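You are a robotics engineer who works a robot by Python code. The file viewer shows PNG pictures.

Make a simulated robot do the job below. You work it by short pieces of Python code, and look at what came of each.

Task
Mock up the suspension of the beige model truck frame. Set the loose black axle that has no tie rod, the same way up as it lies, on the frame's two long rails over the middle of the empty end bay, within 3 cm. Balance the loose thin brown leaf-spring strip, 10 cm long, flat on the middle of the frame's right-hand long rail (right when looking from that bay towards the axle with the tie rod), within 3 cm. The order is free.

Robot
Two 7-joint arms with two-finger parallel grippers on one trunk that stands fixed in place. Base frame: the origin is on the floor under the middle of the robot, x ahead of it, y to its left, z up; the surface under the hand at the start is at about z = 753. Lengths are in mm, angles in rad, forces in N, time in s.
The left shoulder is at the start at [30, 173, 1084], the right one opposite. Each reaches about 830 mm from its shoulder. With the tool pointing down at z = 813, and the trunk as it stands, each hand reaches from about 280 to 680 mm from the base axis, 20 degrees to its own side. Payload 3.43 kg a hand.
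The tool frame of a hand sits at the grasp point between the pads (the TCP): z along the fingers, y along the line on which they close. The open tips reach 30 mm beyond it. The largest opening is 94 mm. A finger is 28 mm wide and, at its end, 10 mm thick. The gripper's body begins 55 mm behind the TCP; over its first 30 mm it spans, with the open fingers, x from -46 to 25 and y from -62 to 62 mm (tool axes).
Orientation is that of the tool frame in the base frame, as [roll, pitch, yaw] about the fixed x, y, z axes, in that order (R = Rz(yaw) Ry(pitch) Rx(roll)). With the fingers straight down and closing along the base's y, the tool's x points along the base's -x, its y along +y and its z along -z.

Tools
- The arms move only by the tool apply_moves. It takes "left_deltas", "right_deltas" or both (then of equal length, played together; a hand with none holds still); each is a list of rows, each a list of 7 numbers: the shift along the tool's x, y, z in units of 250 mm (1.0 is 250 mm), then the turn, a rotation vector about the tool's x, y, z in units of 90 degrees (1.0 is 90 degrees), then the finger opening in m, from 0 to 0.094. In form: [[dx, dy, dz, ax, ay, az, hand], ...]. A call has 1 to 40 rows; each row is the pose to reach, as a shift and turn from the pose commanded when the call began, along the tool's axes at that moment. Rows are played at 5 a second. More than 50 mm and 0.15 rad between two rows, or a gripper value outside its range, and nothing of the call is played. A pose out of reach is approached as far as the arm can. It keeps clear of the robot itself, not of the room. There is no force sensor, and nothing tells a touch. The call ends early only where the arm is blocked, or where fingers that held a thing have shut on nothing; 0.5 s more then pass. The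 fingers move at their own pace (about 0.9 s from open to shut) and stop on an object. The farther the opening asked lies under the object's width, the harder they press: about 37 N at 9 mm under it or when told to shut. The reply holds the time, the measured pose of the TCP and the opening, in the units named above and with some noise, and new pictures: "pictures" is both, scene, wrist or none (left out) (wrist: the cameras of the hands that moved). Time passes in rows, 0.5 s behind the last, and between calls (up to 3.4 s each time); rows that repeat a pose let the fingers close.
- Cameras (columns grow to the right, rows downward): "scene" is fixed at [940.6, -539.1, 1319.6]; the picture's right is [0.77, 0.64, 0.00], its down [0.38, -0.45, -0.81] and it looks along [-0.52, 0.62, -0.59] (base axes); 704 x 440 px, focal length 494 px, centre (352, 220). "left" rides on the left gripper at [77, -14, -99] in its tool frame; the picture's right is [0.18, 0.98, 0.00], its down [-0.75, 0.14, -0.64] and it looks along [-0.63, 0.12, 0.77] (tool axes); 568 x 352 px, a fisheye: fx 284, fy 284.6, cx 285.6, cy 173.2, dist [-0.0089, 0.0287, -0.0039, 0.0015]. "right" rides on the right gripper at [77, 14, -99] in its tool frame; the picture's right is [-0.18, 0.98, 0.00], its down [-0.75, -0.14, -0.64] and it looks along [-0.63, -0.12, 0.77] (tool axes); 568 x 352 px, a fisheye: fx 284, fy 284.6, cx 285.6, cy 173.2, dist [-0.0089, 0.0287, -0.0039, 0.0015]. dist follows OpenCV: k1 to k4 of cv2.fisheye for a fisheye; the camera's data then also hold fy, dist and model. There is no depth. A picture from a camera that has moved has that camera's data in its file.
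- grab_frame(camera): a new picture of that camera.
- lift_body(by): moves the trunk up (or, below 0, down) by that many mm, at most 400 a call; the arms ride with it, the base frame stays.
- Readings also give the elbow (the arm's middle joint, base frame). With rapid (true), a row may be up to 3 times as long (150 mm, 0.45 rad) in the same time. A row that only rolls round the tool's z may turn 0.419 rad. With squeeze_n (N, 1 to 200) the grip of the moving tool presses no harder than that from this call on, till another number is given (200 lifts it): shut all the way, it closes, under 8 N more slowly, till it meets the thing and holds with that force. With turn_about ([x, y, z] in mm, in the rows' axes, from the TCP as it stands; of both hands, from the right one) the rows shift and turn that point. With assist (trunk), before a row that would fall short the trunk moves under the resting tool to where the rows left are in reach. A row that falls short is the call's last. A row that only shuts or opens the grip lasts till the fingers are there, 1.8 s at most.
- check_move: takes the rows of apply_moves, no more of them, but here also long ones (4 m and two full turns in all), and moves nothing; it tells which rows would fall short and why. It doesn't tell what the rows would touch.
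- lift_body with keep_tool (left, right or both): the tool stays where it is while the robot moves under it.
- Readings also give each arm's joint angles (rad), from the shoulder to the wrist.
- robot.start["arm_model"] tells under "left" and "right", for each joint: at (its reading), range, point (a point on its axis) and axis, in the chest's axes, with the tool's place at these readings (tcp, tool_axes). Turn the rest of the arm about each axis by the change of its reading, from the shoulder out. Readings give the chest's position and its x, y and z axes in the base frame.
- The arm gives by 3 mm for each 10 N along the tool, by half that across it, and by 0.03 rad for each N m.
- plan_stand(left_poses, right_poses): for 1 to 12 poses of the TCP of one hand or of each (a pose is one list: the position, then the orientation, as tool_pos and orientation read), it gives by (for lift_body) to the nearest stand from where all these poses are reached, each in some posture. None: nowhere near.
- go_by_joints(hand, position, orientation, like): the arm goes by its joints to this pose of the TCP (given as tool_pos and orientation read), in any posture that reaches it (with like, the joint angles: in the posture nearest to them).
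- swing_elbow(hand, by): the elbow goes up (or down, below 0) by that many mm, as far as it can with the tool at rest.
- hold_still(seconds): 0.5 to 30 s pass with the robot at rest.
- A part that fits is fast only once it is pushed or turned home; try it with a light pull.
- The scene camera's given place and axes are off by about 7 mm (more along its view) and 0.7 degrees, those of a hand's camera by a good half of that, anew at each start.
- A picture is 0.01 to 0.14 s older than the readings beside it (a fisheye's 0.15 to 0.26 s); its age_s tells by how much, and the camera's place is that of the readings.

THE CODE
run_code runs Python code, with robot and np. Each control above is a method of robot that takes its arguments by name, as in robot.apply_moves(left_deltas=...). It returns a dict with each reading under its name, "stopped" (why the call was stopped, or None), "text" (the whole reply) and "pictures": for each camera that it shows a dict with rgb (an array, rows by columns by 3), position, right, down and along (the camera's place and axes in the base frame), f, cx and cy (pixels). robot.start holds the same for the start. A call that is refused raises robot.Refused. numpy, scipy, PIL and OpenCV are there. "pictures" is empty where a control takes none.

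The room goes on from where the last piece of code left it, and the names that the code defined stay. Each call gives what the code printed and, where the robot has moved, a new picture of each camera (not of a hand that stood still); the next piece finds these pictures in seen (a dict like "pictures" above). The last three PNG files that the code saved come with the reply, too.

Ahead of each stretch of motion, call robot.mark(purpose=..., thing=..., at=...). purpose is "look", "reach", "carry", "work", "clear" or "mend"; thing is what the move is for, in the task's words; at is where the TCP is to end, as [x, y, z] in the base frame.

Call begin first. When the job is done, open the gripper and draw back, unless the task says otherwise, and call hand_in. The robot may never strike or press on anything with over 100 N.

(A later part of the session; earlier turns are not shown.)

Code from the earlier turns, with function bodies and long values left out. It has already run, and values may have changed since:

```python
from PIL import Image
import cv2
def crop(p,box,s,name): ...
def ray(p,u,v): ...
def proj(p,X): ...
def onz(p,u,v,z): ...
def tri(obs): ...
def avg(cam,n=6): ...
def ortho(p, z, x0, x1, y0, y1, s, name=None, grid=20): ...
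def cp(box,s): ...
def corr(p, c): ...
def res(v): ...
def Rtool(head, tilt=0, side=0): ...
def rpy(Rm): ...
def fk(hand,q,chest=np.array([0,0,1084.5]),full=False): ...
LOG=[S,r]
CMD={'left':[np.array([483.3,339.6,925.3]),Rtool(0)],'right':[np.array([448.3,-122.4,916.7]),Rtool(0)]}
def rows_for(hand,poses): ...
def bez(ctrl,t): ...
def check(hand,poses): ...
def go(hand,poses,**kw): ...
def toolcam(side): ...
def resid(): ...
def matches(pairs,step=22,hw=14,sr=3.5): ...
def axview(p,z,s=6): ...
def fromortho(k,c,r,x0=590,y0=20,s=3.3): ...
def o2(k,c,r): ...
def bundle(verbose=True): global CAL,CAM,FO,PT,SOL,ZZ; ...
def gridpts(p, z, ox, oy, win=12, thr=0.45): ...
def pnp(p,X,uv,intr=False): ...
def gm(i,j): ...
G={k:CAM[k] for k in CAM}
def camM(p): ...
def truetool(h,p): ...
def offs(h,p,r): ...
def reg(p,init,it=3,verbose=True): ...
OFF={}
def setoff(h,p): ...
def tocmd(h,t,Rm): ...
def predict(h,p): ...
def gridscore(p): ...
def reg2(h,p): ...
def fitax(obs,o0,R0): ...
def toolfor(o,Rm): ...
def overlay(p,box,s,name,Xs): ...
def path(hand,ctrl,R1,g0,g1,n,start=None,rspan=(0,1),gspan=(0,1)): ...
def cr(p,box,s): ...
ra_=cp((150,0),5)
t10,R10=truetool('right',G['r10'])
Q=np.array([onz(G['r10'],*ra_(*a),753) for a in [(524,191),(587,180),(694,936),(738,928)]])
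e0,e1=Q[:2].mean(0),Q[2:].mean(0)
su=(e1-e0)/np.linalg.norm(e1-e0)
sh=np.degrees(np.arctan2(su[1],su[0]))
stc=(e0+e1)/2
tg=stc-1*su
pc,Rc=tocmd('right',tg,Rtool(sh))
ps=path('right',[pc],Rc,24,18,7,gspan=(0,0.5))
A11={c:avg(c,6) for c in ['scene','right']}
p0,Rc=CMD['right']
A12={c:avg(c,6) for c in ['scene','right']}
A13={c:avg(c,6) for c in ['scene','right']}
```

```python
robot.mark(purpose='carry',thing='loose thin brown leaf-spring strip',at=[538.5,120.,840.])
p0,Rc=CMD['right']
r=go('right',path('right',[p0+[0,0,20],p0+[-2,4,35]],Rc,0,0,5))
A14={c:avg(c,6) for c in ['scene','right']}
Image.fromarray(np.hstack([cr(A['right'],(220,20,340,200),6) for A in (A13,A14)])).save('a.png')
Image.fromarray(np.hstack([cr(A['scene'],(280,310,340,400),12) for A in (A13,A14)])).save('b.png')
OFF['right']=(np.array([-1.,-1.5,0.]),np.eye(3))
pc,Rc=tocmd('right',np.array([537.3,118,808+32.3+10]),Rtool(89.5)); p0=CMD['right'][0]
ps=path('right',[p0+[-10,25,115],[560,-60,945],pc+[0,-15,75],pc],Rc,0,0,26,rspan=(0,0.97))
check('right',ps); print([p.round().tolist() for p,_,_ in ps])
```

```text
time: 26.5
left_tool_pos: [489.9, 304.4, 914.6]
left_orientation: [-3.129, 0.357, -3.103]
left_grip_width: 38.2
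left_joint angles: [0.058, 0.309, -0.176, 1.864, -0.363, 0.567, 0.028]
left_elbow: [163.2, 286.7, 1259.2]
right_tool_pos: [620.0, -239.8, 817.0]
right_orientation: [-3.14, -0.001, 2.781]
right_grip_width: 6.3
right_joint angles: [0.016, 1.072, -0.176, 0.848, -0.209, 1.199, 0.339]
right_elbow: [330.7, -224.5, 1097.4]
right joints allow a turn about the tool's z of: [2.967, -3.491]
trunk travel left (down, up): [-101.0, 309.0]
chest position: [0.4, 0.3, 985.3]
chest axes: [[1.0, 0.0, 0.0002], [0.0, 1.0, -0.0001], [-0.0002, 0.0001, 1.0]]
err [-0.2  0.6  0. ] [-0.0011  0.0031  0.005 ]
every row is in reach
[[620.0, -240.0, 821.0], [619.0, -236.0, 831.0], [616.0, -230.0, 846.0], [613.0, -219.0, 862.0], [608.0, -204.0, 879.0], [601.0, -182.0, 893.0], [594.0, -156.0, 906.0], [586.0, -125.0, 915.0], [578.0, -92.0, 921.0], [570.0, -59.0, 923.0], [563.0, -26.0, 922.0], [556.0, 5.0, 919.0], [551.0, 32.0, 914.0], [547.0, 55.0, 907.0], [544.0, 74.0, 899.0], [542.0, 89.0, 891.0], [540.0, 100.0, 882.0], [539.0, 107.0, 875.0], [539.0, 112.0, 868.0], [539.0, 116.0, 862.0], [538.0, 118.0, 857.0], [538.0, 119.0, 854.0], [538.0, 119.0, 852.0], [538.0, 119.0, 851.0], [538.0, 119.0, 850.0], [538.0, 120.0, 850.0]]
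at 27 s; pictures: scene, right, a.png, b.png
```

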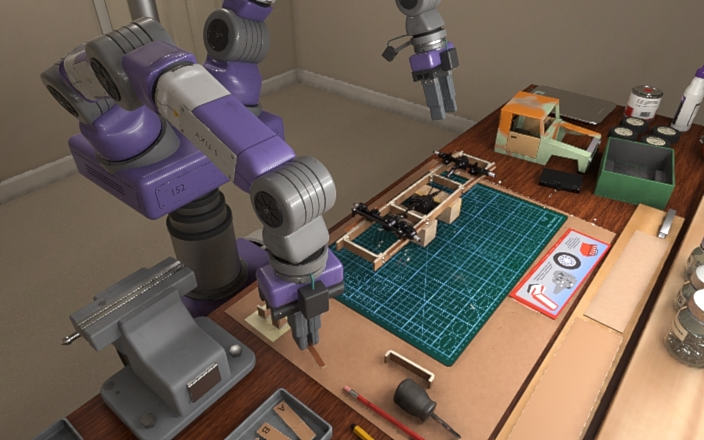

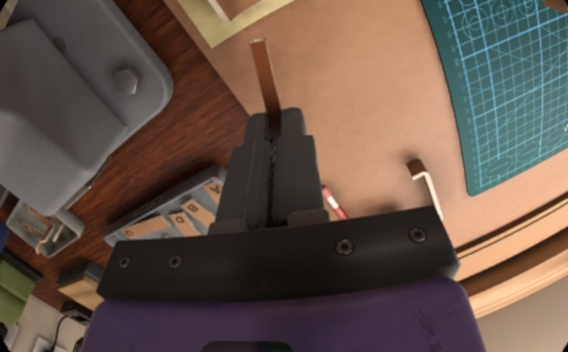

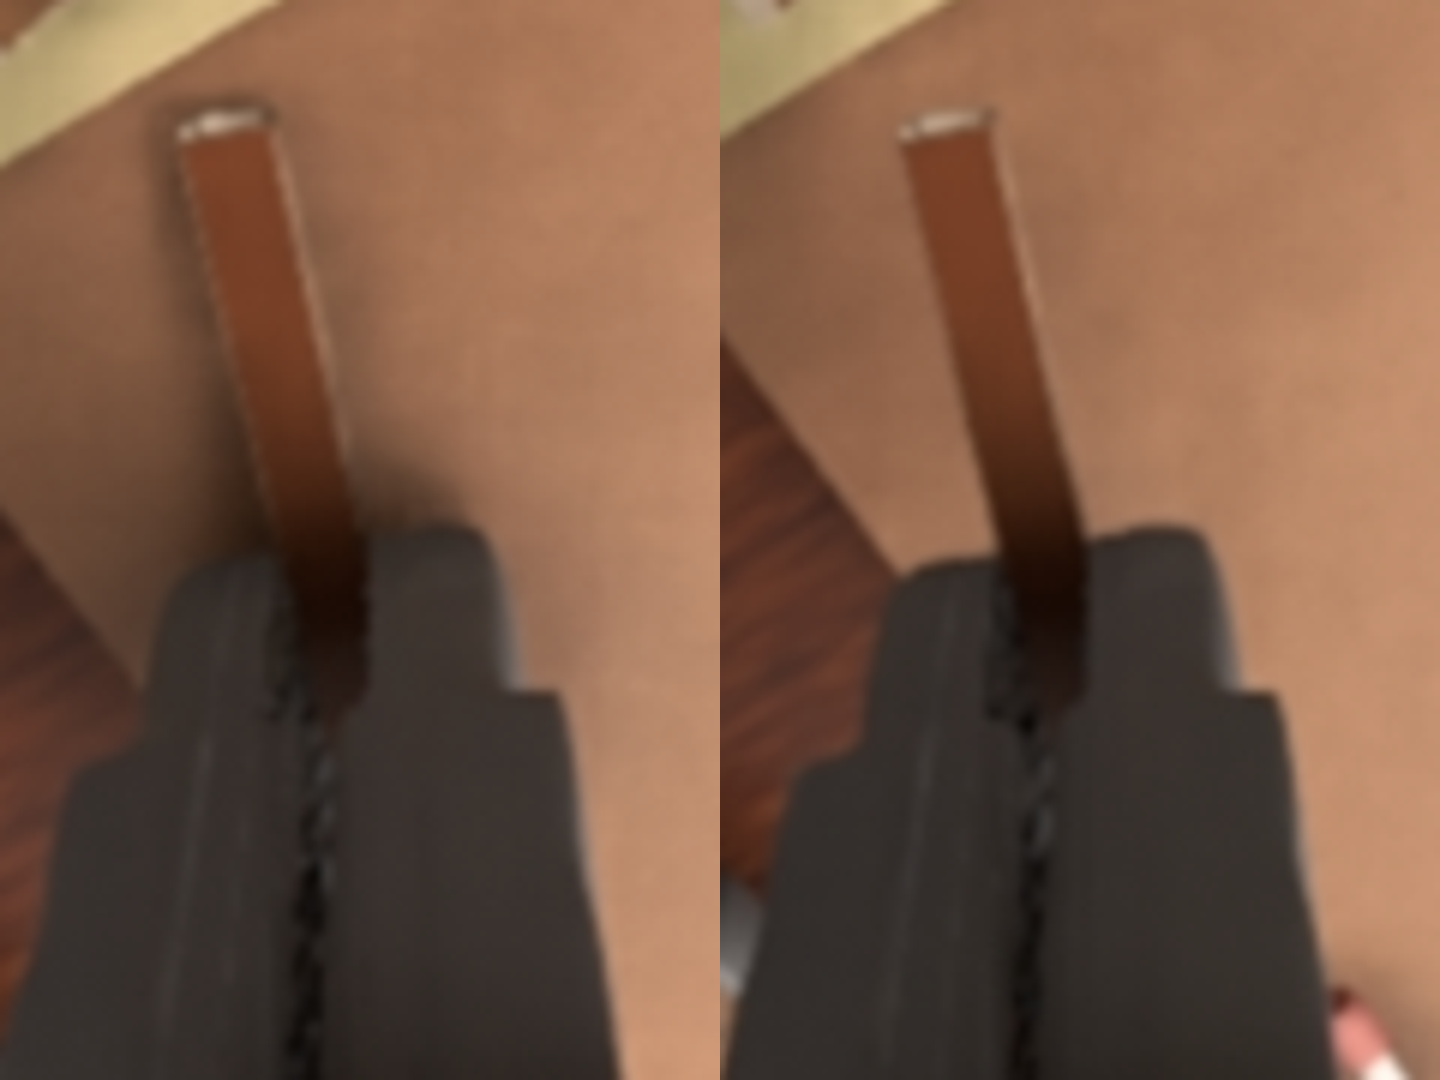

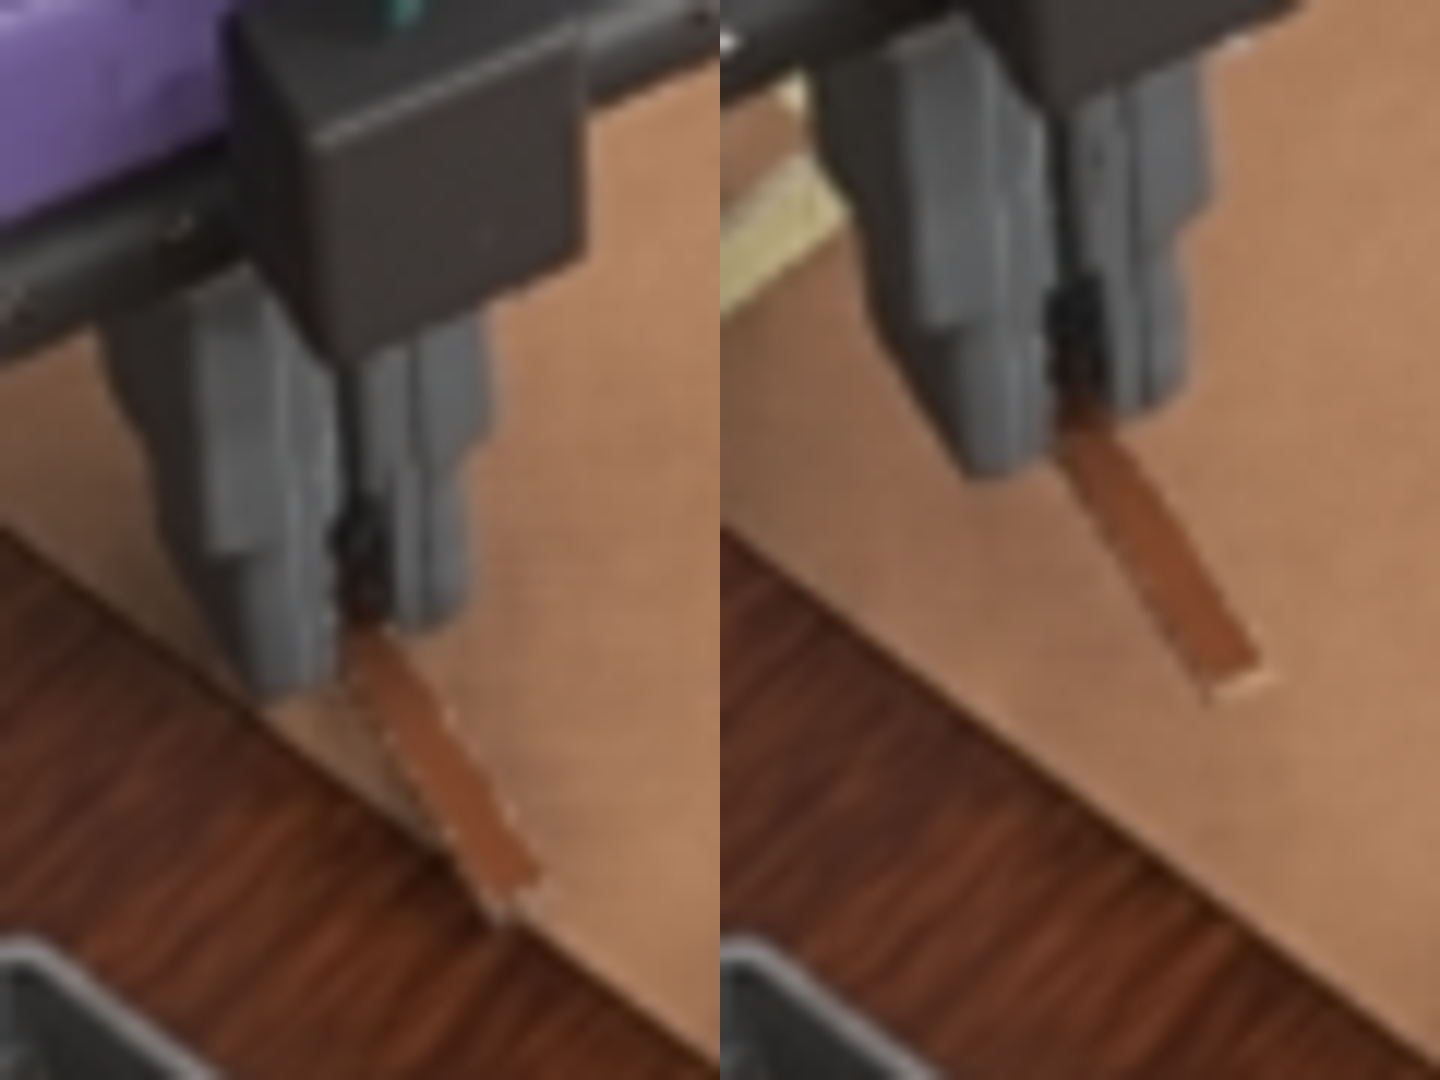

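```python
A14['left']=avg('left',8); G['l14']=reg2('left',A14['left']); G['s14']=reg(A14['scene'],G['s6'])
r=go('right',ps)
A15={c:avg(c,8) for c in ['scene','right','left']}
G['r15']=reg2('right',A15['right']); t15,R15=setoff('right',G['r15'])
G['l15']=reg2('left',A15['left']); G['s15']=dict(G['s6'],rgb=A15['scene']['rgb'])
crop(A15['right'],(150,0,410,240),5,'a.png')
Image.fromarray(np.hstack([cr(A15['scene'],(380,160,450,230),10),cr(A15['left'],(30,10,170,150),5)])).save('b.png')
ims=[ortho(G[c],808,520,560,30,220,7,grid=10) for c in ('l14','s14','r15','l15','s15')]
Image.fromarray(np.vstack(ims)).save('c.png')
```

```text
coarse [-3.  -0.5 -0.5]
grid 62 0.053
grid 157 0.033
time: 31.8
left_tool_pos: [490.0, 304.4, 914.5]
left_orientation: [-3.129, 0.357, -3.103]
left_grip_width: 38.2
left_joint angles: [0.058, 0.309, -0.176, 1.864, -0.363, 0.567, 0.028]
left_elbow: [163.2, 286.7, 1259.2]
right_tool_pos: [537.6, 119.1, 850.8]
right_orientation: [-3.14, 0.001, -1.583]
right_grip_width: 6.3
right_joint angles: [-0.452, 1.21, 0.194, 0.89, -0.503, 1.279, -0.817]
right_elbow: [308.4, -65.2, 1109.9]
right joints allow a turn about the tool's z of: [4.189, -2.269]
trunk travel left (down, up): [-101.0, 309.0]
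chest position: [0.5, 0.3, 985.3]
chest axes: [[1.0, 0.0, 0.0], [0.0, 1.0, 0.0], [0.0, 0.0, 1.0]]
err [-0.7 -0.4  0.5] [ 0.001  -0.0016 -0.0035]
coarse [ 0.5  -3.25  1.  ]
grid 62 0.048
true tcp [537.46 116.26 851.21] tip [537.46 116.24 821.21] off [-0.84 -3.24  0.91] [-0.0008 -0.     -0.003 ]
coarse [-3.5  -0.25  0.  ]
grid 51 0.048
at 32 s; pictures: scene, right, a.png, b.png, c.png
```

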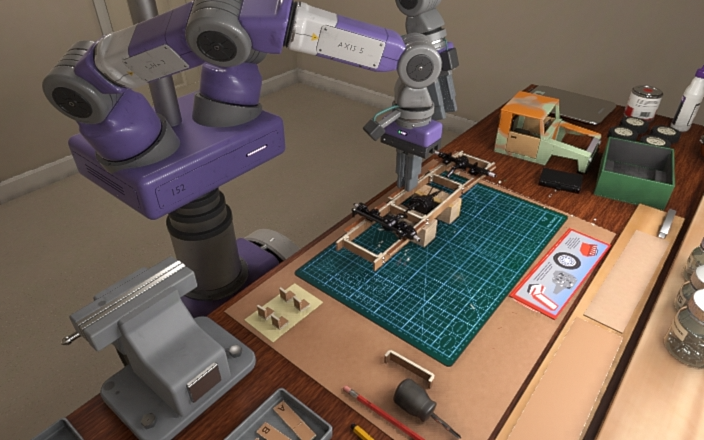

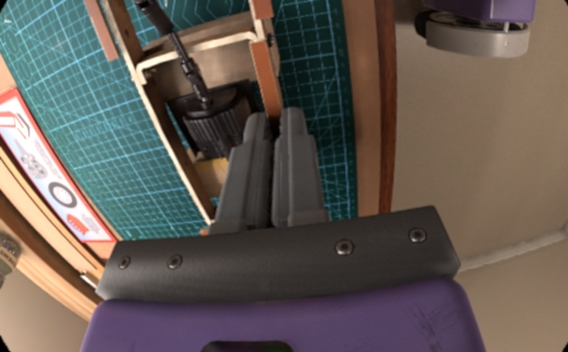

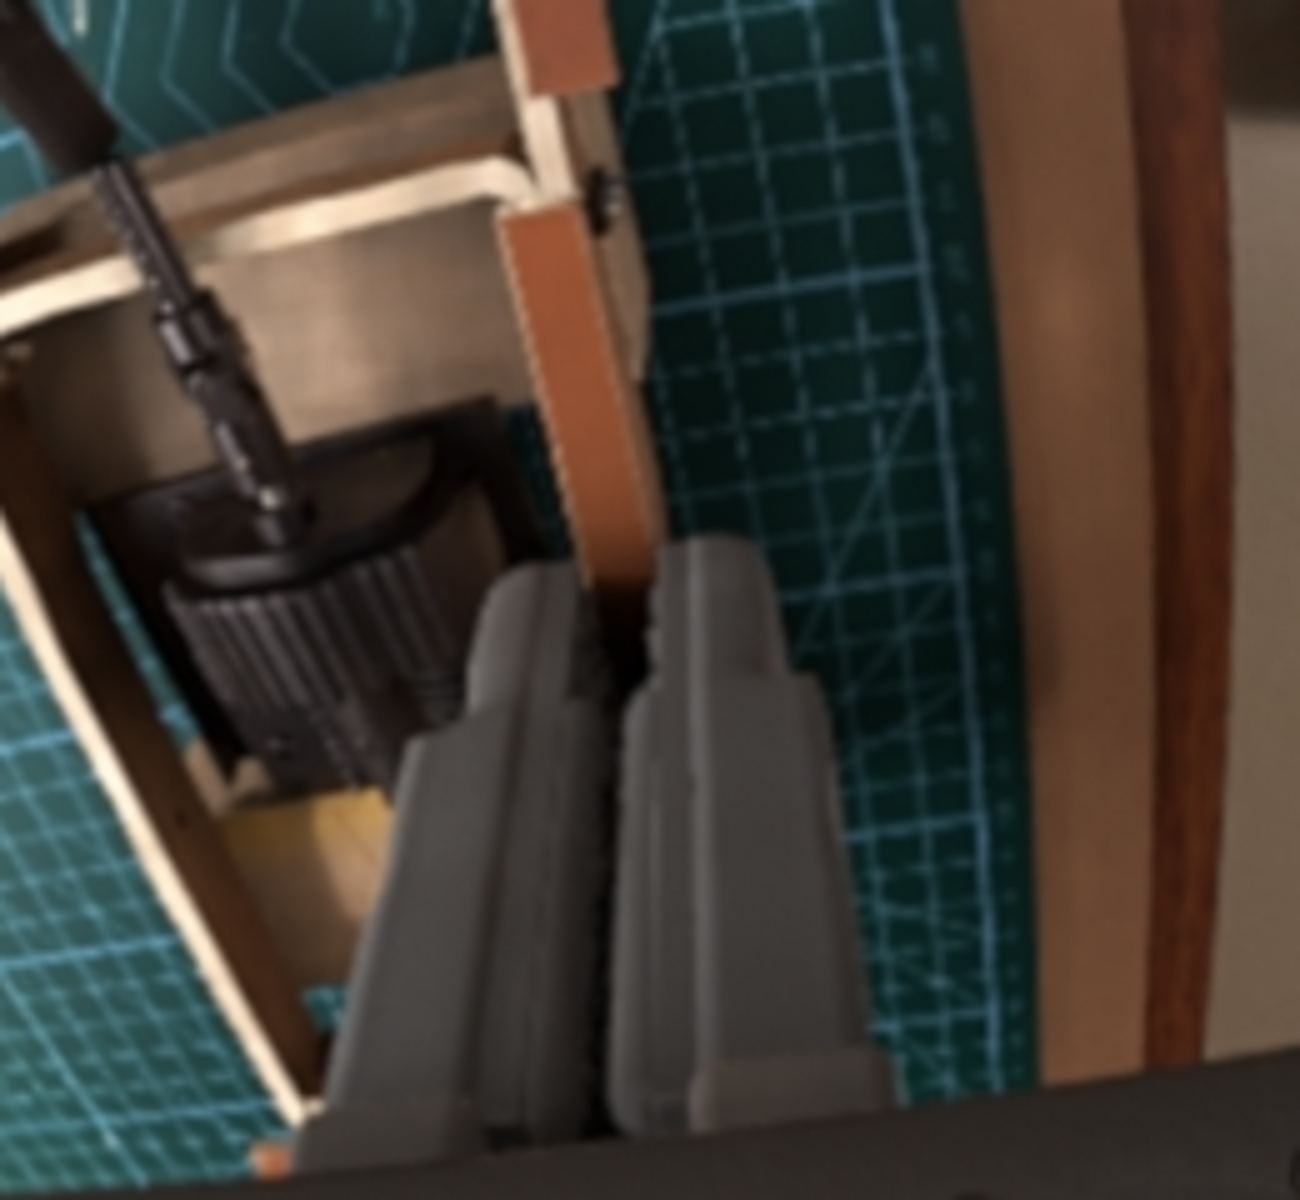

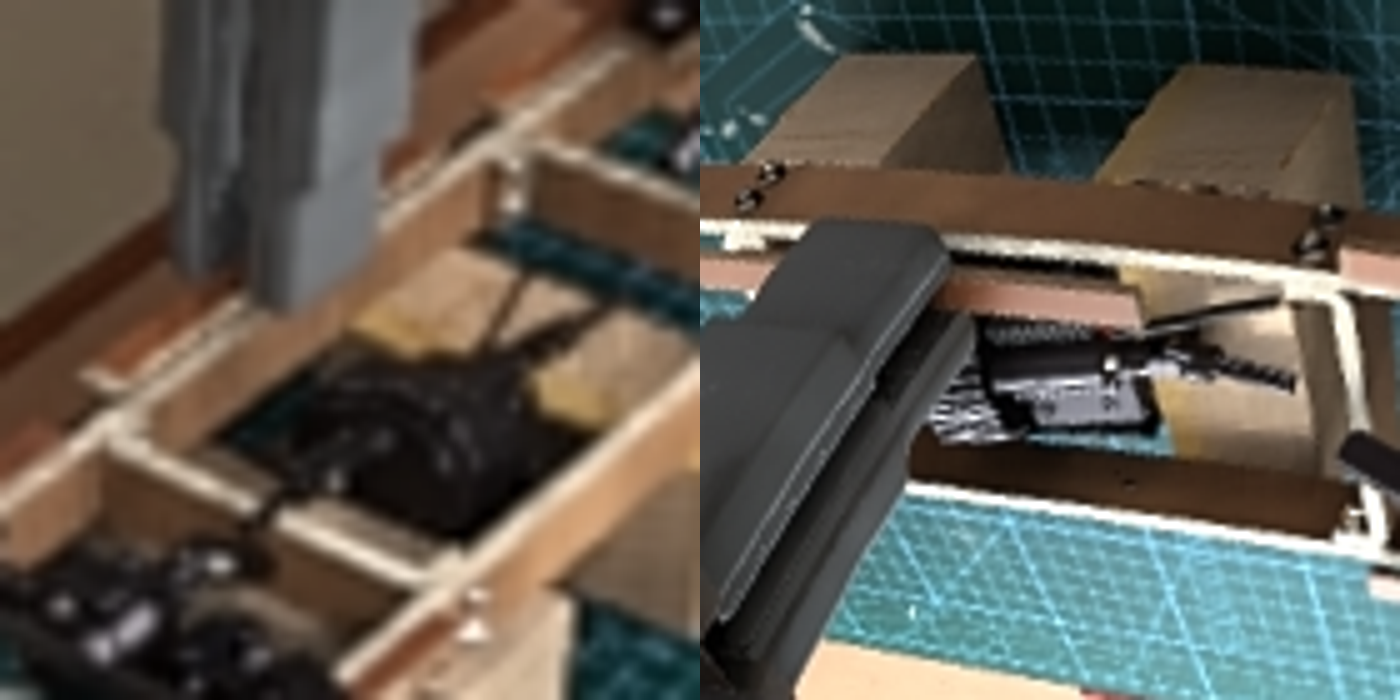

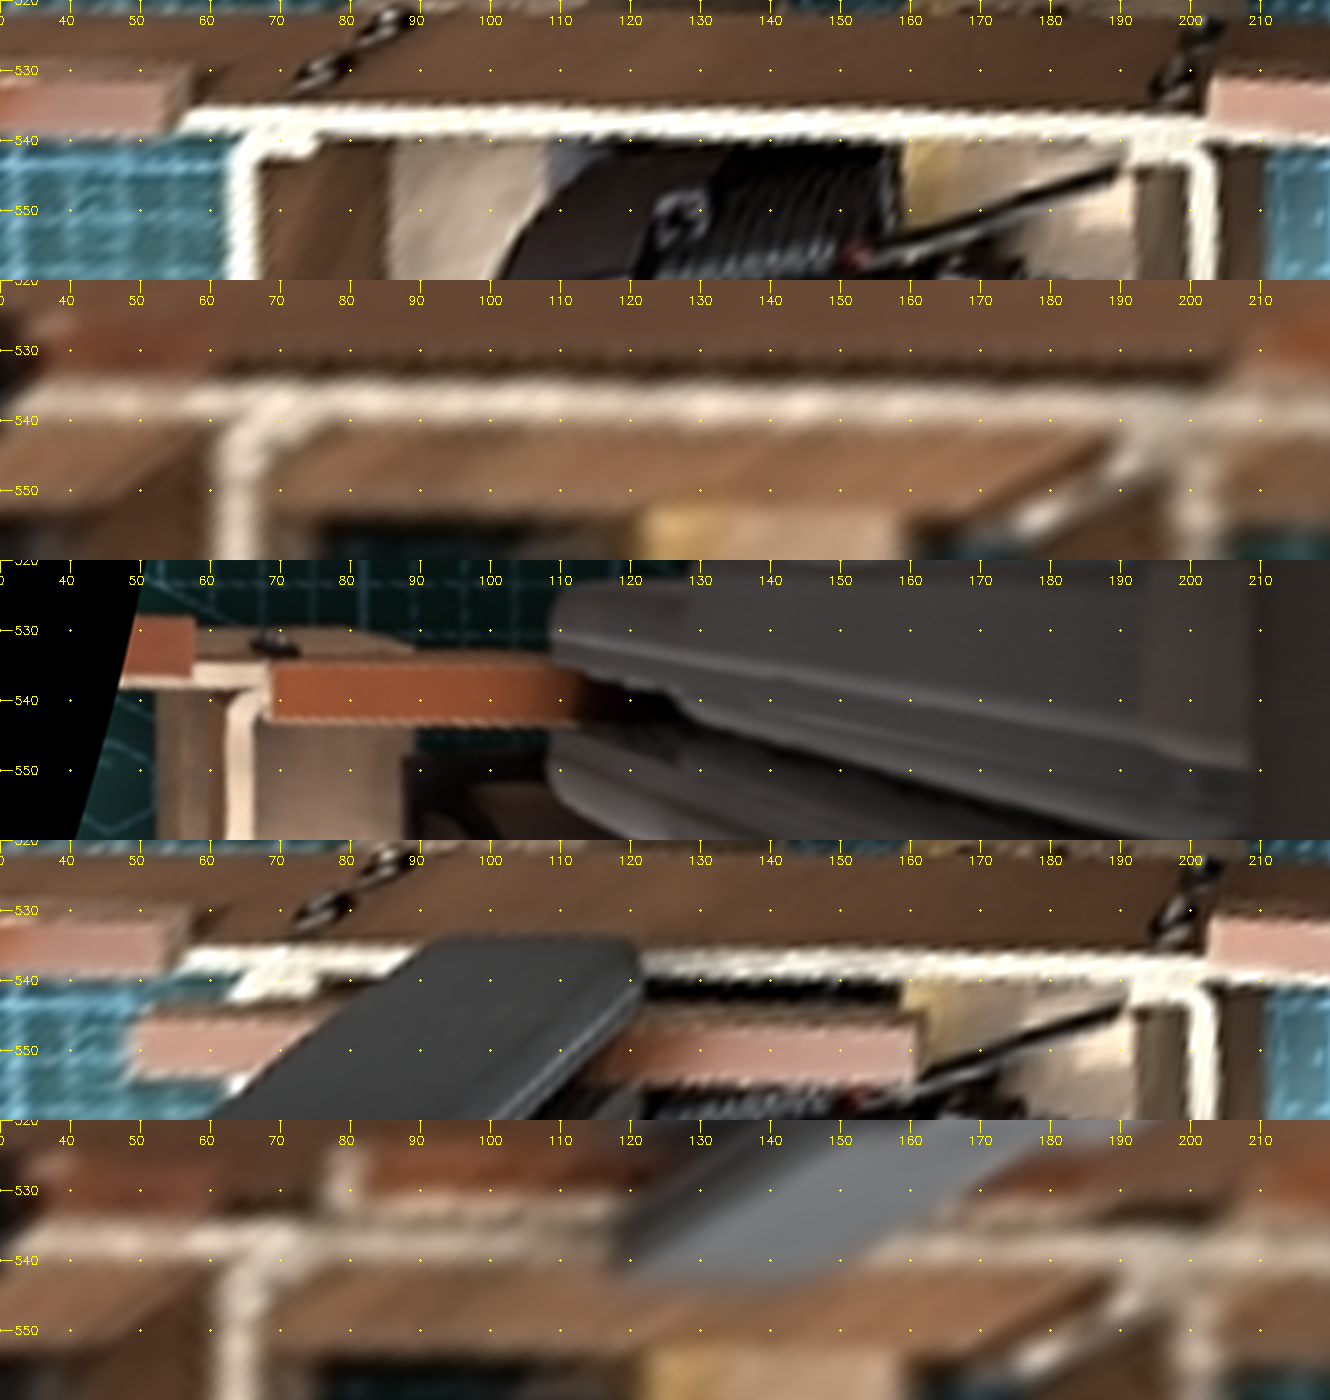

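```python
def prof(p,z,y0,y1,x0=525,x1=560,s=20):
    im=ortho(p,z,x0,x1,y0,y1,s,grid=0).astype(float); return np.arange(x0,x1,1/s)[:len(im)],im.mean(1)
def edges(x,g,xc,w=3):
    k=np.nonzero(np.abs(x-xc)<w/2)[0]; i=k[g[k].argmax()]; out=[]
    for sg in (-1,1):
        seg=g[i::sg][:int((w+1)*20)]; h=(seg[0]+seg.min())/2; j=np.argmax(seg<h); out.append(x[i+sg*j])
    return out
for k,ys in (('l14',[(57,62),(78,95),(95,115),(115,135),(135,155),(160,185)]),('s14',[(45,58),(78,95),(95,115),(115,135),(135,155),(160,185)]),('r15',[(59,63)]),('r9',[(78,95),(95,115),(135,155)])):
    for y in ys:
        x,g=prof(G[k],808,*y); e=edges(x,(g[:,2]/255)**2.2,537.4); print(k,y,np.round(e,2),np.mean(e).round(2),np.diff(e).round(2))
for k in ('l15','r15','s15'): print(k,G[k]['position'].round(1))
ims=[ortho(G[c],820.9,522,552,50,185,10,grid=5*2) for c in ('r15','l15','s15')]
Image.fromarray(np.vstack(ims)).save('a.png')
def plot(items,name):
    im=np.full((220*len(items),1400,3),255,np.uint8)
    for n,(k,z,y) in enumerate(items):
        x,g=prof(G[k],z,*y,x0=528,x1=548)
        for xx in range(528,548): cv2.line(im,((xx-528)*70,n*220),((xx-528)*70,n*220+219),(220,220,220),1); cv2.putText(im,str(xx),((xx-528)*70,n*220+215),0,.4,(0,0,0),1)
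        for c,col in enumerate([(255,0,0),(0,160,0),(0,0,255)]):
            cv2.polylines(im,[np.stack([(x-528)*70,n*220+205-g[:,c]*.78],1).astype(np.int32)],False,col,2)
        cv2.putText(im,f'{k} {z} {y}',(5,n*220+15),0,.5,(0,0,0),1)
    Image.fromarray(im).save(name)
plot([('r15',808,(59,63)),('r15',820.9,(68,76)),('r15',820.9,(88,98)),('l15',820.9,(70,80)),('l15',820.9,(148,163)),('s15',820.9,(72,90))],'b.png')
```

```text
l14 (57, 62) [535.65 538.55] 537.1 [2.9]
l14 (78, 95) [535.55 538.95] 537.25 [3.4]
l14 (95, 115) [535.55 539.  ] 537.27 [3.45]
l14 (115, 135) [536.  539.1] 537.55 [3.1]
l14 (135, 155) [536.   539.35] 537.67 [3.35]
l14 (160, 185) [536.4 539.3] 537.85 [2.9]
s14 (45, 58) [535.65 539.55] 537.6 [3.9]
s14 (78, 95) [535.3 539.3] 537.3 [4.]
s14 (95, 115) [535.35 539.3 ] 537.32 [3.95]
s14 (115, 135) [535.7 539.7] 537.7 [4.]
s14 (135, 155) [535.8 539.8] 537.8 [4.]
s14 (160, 185) [536.05 540.05] 538.05 [4.]
r15 (59, 63) [534.85 538.1 ] 536.47 [3.25]
r9 (78, 95) [535.15 538.85] 537.0 [3.7]
r9 (95, 115) [535.2 538.9] 537.05 [3.7]
r9 (135, 155) [535.6 539.2] 537.4 [3.6]
l15 [383.9 287.6 976. ]
r15 [518.7  38.4 949.8]
s15 [ 949.8 -544.6 1311. ]
at 32 s; pictures: a.png, b.png
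```

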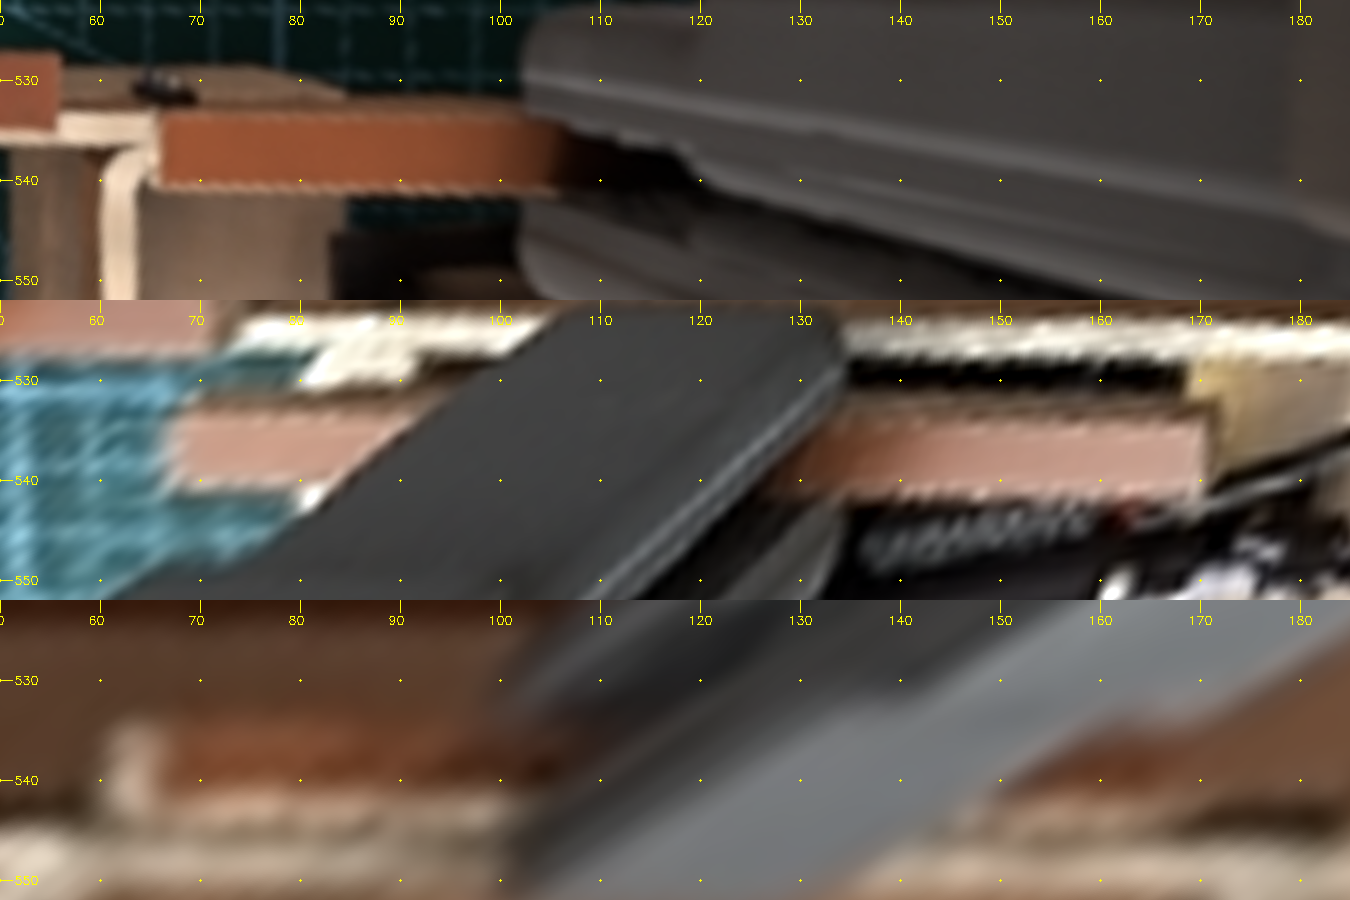

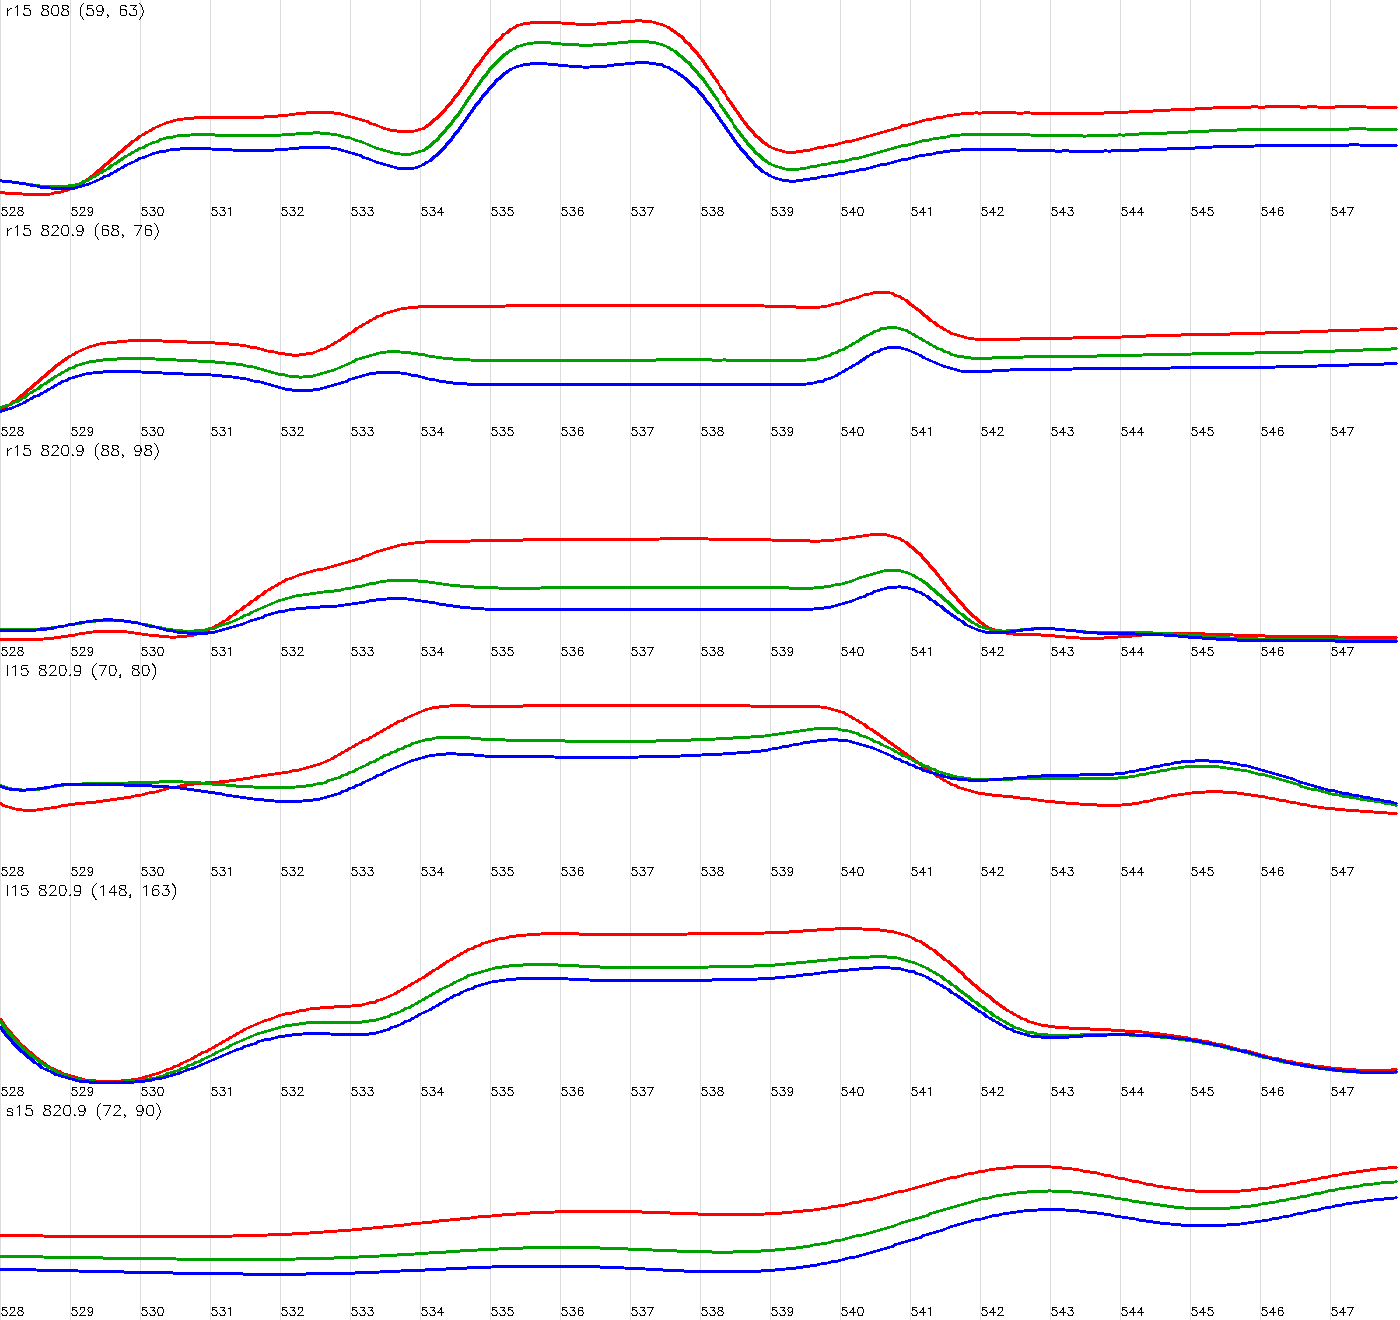

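```python
p0,Rc=CMD['right']
r=go('right',path('right',[p0+[-0.7,1,-8.0]],Rc,0,0,8))
def meas(tag,zt):
    A={c:avg(c,8) for c in ['scene','right','left']}
    G['r'+tag]=reg2('right',A['right']); t,Rm=setoff('right',G['r'+tag])
    G['l'+tag]=reg2('left',A['left']); G['s'+tag]=dict(G['s6'],rgb=A['scene']['rgb'])
    for k,y in (('r'+tag,(59,63)),('l'+tag,(174,186))):
        x,g=prof(G[k],808.7,*y); e=edges(x,(g[:,2]/255)**2.2,537); print(k,y,np.round(e,2),np.mean(e).round(2))
    plot([('r'+tag,808.7,(59,63)),('r'+tag,zt,(70,78)),('r'+tag,zt,(90,100)),('l'+tag,zt,(71,81)),('l'+tag,zt,(148,163)),('l'+tag,808.7,(174,186))],'b.png')
    Image.fromarray(np.vstack([ortho(G[c+tag],zt,522,552,50,190,10,grid=10) for c in 'rls'])).save('a.png')
    Image.fromarray(np.hstack([cr(A['right'],(200,0,340,140),5),cr(A['left'],(30,10,170,150),5)])).save('c.png')
    return A
A16=meas('16',812.9)
```

```text
time: 33.7
left_tool_pos: [490.0, 304.4, 914.5]
left_orientation: [-3.129, 0.357, -3.103]
left_grip_width: 38.2
left_joint angles: [0.058, 0.309, -0.176, 1.864, -0.363, 0.567, 0.028]
left_elbow: [163.2, 286.7, 1259.2]
right_tool_pos: [537.6, 120.8, 840.9]
right_orientation: [-3.14, 0.001, -1.583]
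right_grip_width: 6.3
right_joint angles: [-0.449, 1.216, 0.192, 0.904, -0.504, 1.257, -0.812]
right_elbow: [308.4, -68.0, 1108.6]
right joints allow a turn about the tool's z of: [4.189, -2.269]
trunk travel left (down, up): [-101.0, 309.0]
chest position: [0.5, 0.3, 985.3]
chest axes: [[1.0, 0.0, 0.0], [0.0, 1.0, 0.0], [0.0, 0.0, 1.0]]
err [ 0.   0.3 -1.4] [ 0.001  -0.0016 -0.0035]
coarse [ 0. -3.  0.]
grid 56 0.043
true tcp [536.79 116.84 843.12] tip [536.82 116.81 813.12] off [-0.81 -3.66  0.82] [-0.0011 -0.001  -0.0034]
coarse [-3.5  -0.25  0.  ]
grid 50 0.05
r16 (59, 63) [534.7  537.95] 536.32
l16 (174, 186) [535.9 538.7] 537.3
at 34 s; pictures: scene, right, b.png, a.png, c.png
```

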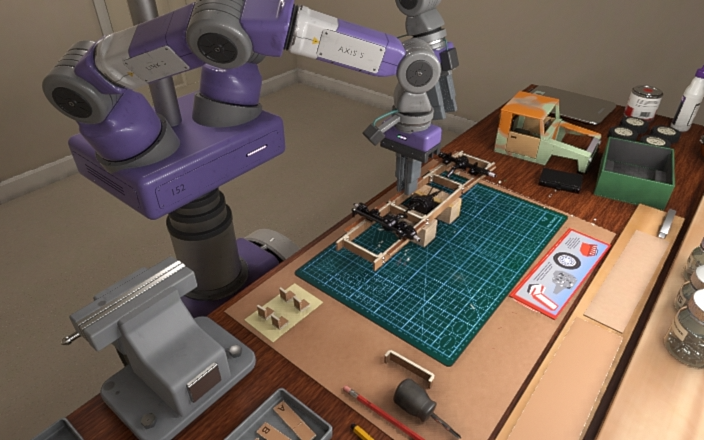

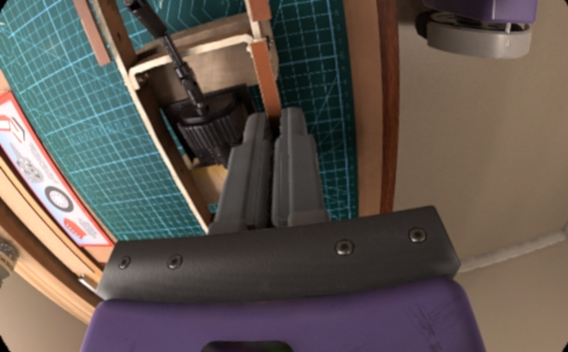

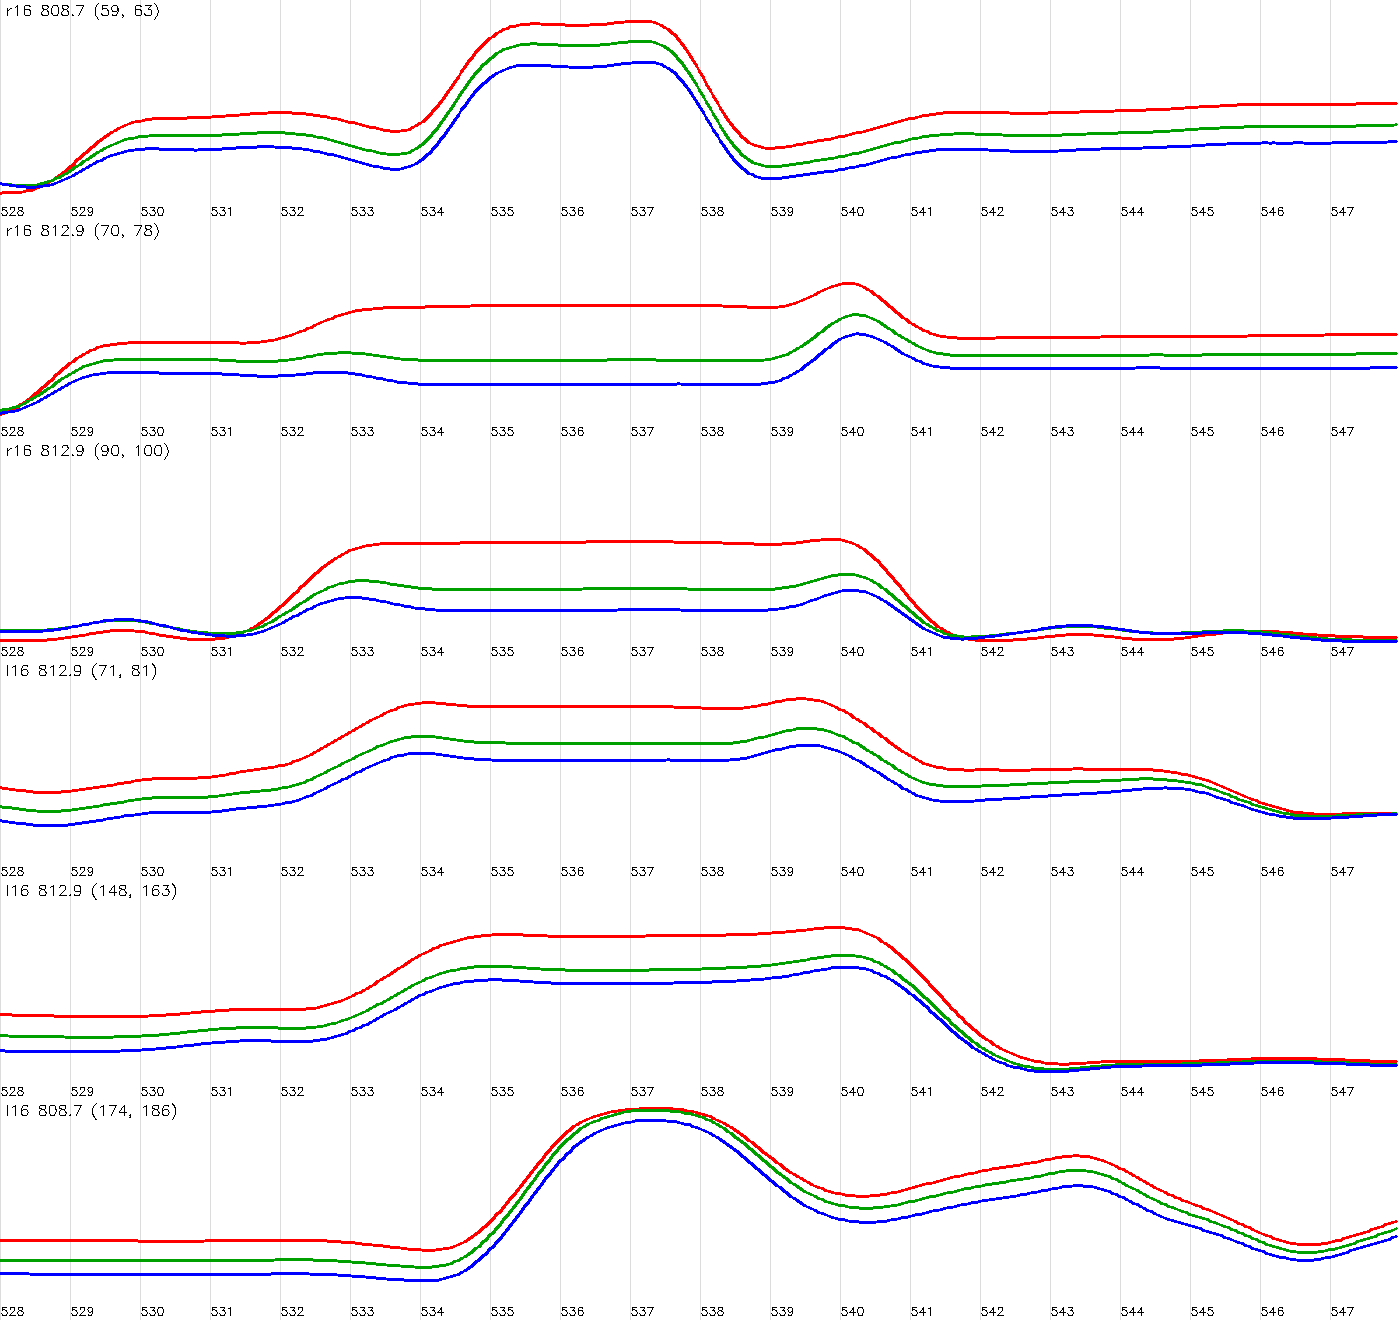

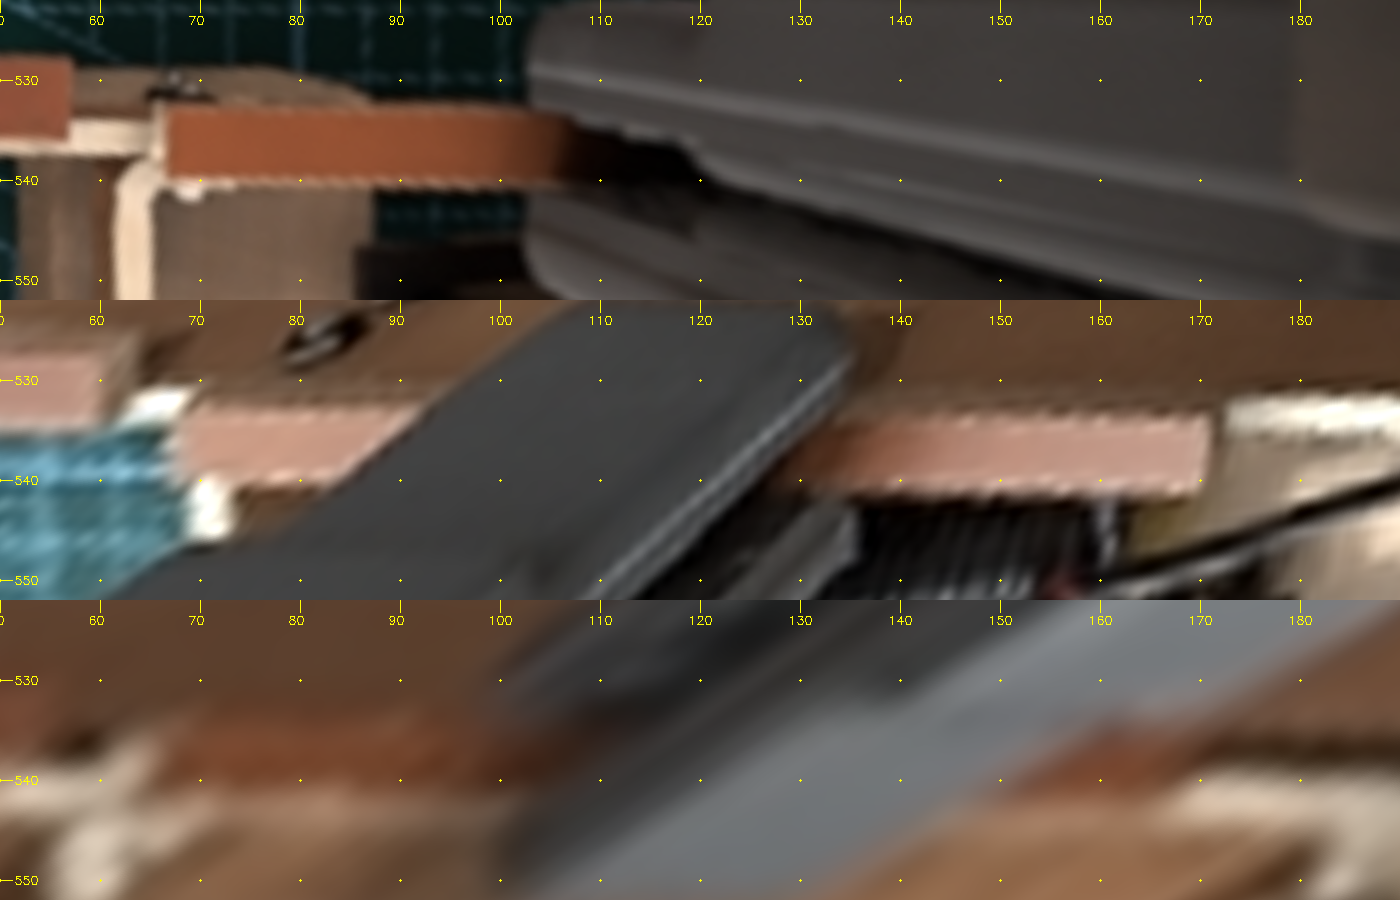

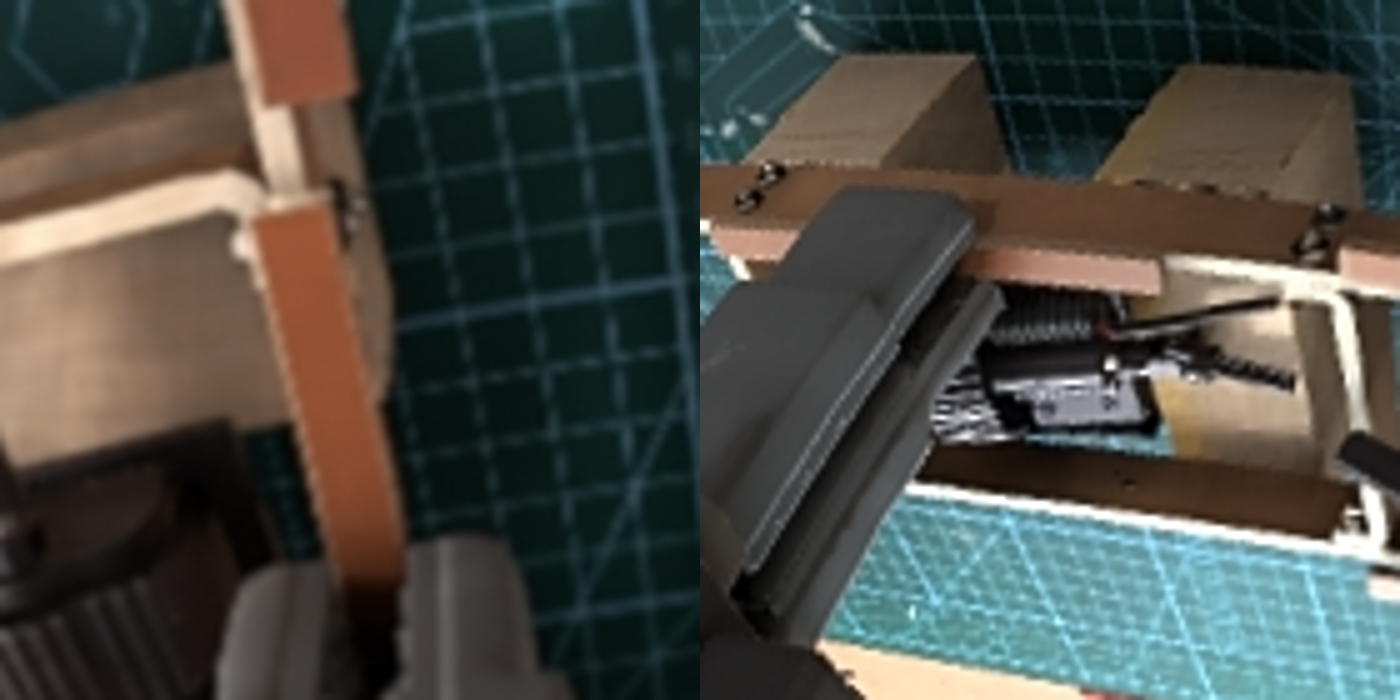

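```python
p0,Rc=CMD['right']
r=go('right',path('right',[p0+[-0.15,0,-1.3]],Rc,0,0,4))
A17=meas('17',811.6)
```

```text
time: 34.8
left_tool_pos: [490.0, 304.4, 914.5]
left_orientation: [-3.129, 0.357, -3.103]
left_grip_width: 38.2
left_joint angles: [0.058, 0.309, -0.176, 1.864, -0.363, 0.567, 0.028]
left_elbow: [163.2, 286.7, 1259.2]
right_tool_pos: [538.7, 121.3, 841.2]
right_orientation: [-3.14, 0.001, -1.583]
right_grip_width: 6.3
right_joint angles: [-0.45, 1.227, 0.192, 0.885, -0.504, 1.265, -0.817]
right_elbow: [308.7, -63.9, 1106.2]
right joints allow a turn about the tool's z of: [4.189, -2.269]
trunk travel left (down, up): [-101.0, 309.0]
chest position: [0.6, 0.3, 985.3]
chest axes: [[1.0, 0.0, -0.0001], [0.0, 1.0, 0.0], [0.0001, 0.0, 1.0]]
err [1.3 0.8 0.2] [ 0.001  -0.0016 -0.0035]
coarse [-1.   -2.75 -0.5 ]
grid 56 0.038
true tcp [537.51 117.5  841.93] tip [537.53 117.47 811.93] off [ 0.06 -3.    0.93] [-0.0012 -0.0008 -0.0034]
coarse [-3.25 -0.25  0.  ]
grid 48 0.054
r17 (59, 63) [534.65 537.95] 536.3
l17 (174, 186) [535.9 538.7] 537.3
at 35 s; pictures: scene, b.png, a.png, c.png
```

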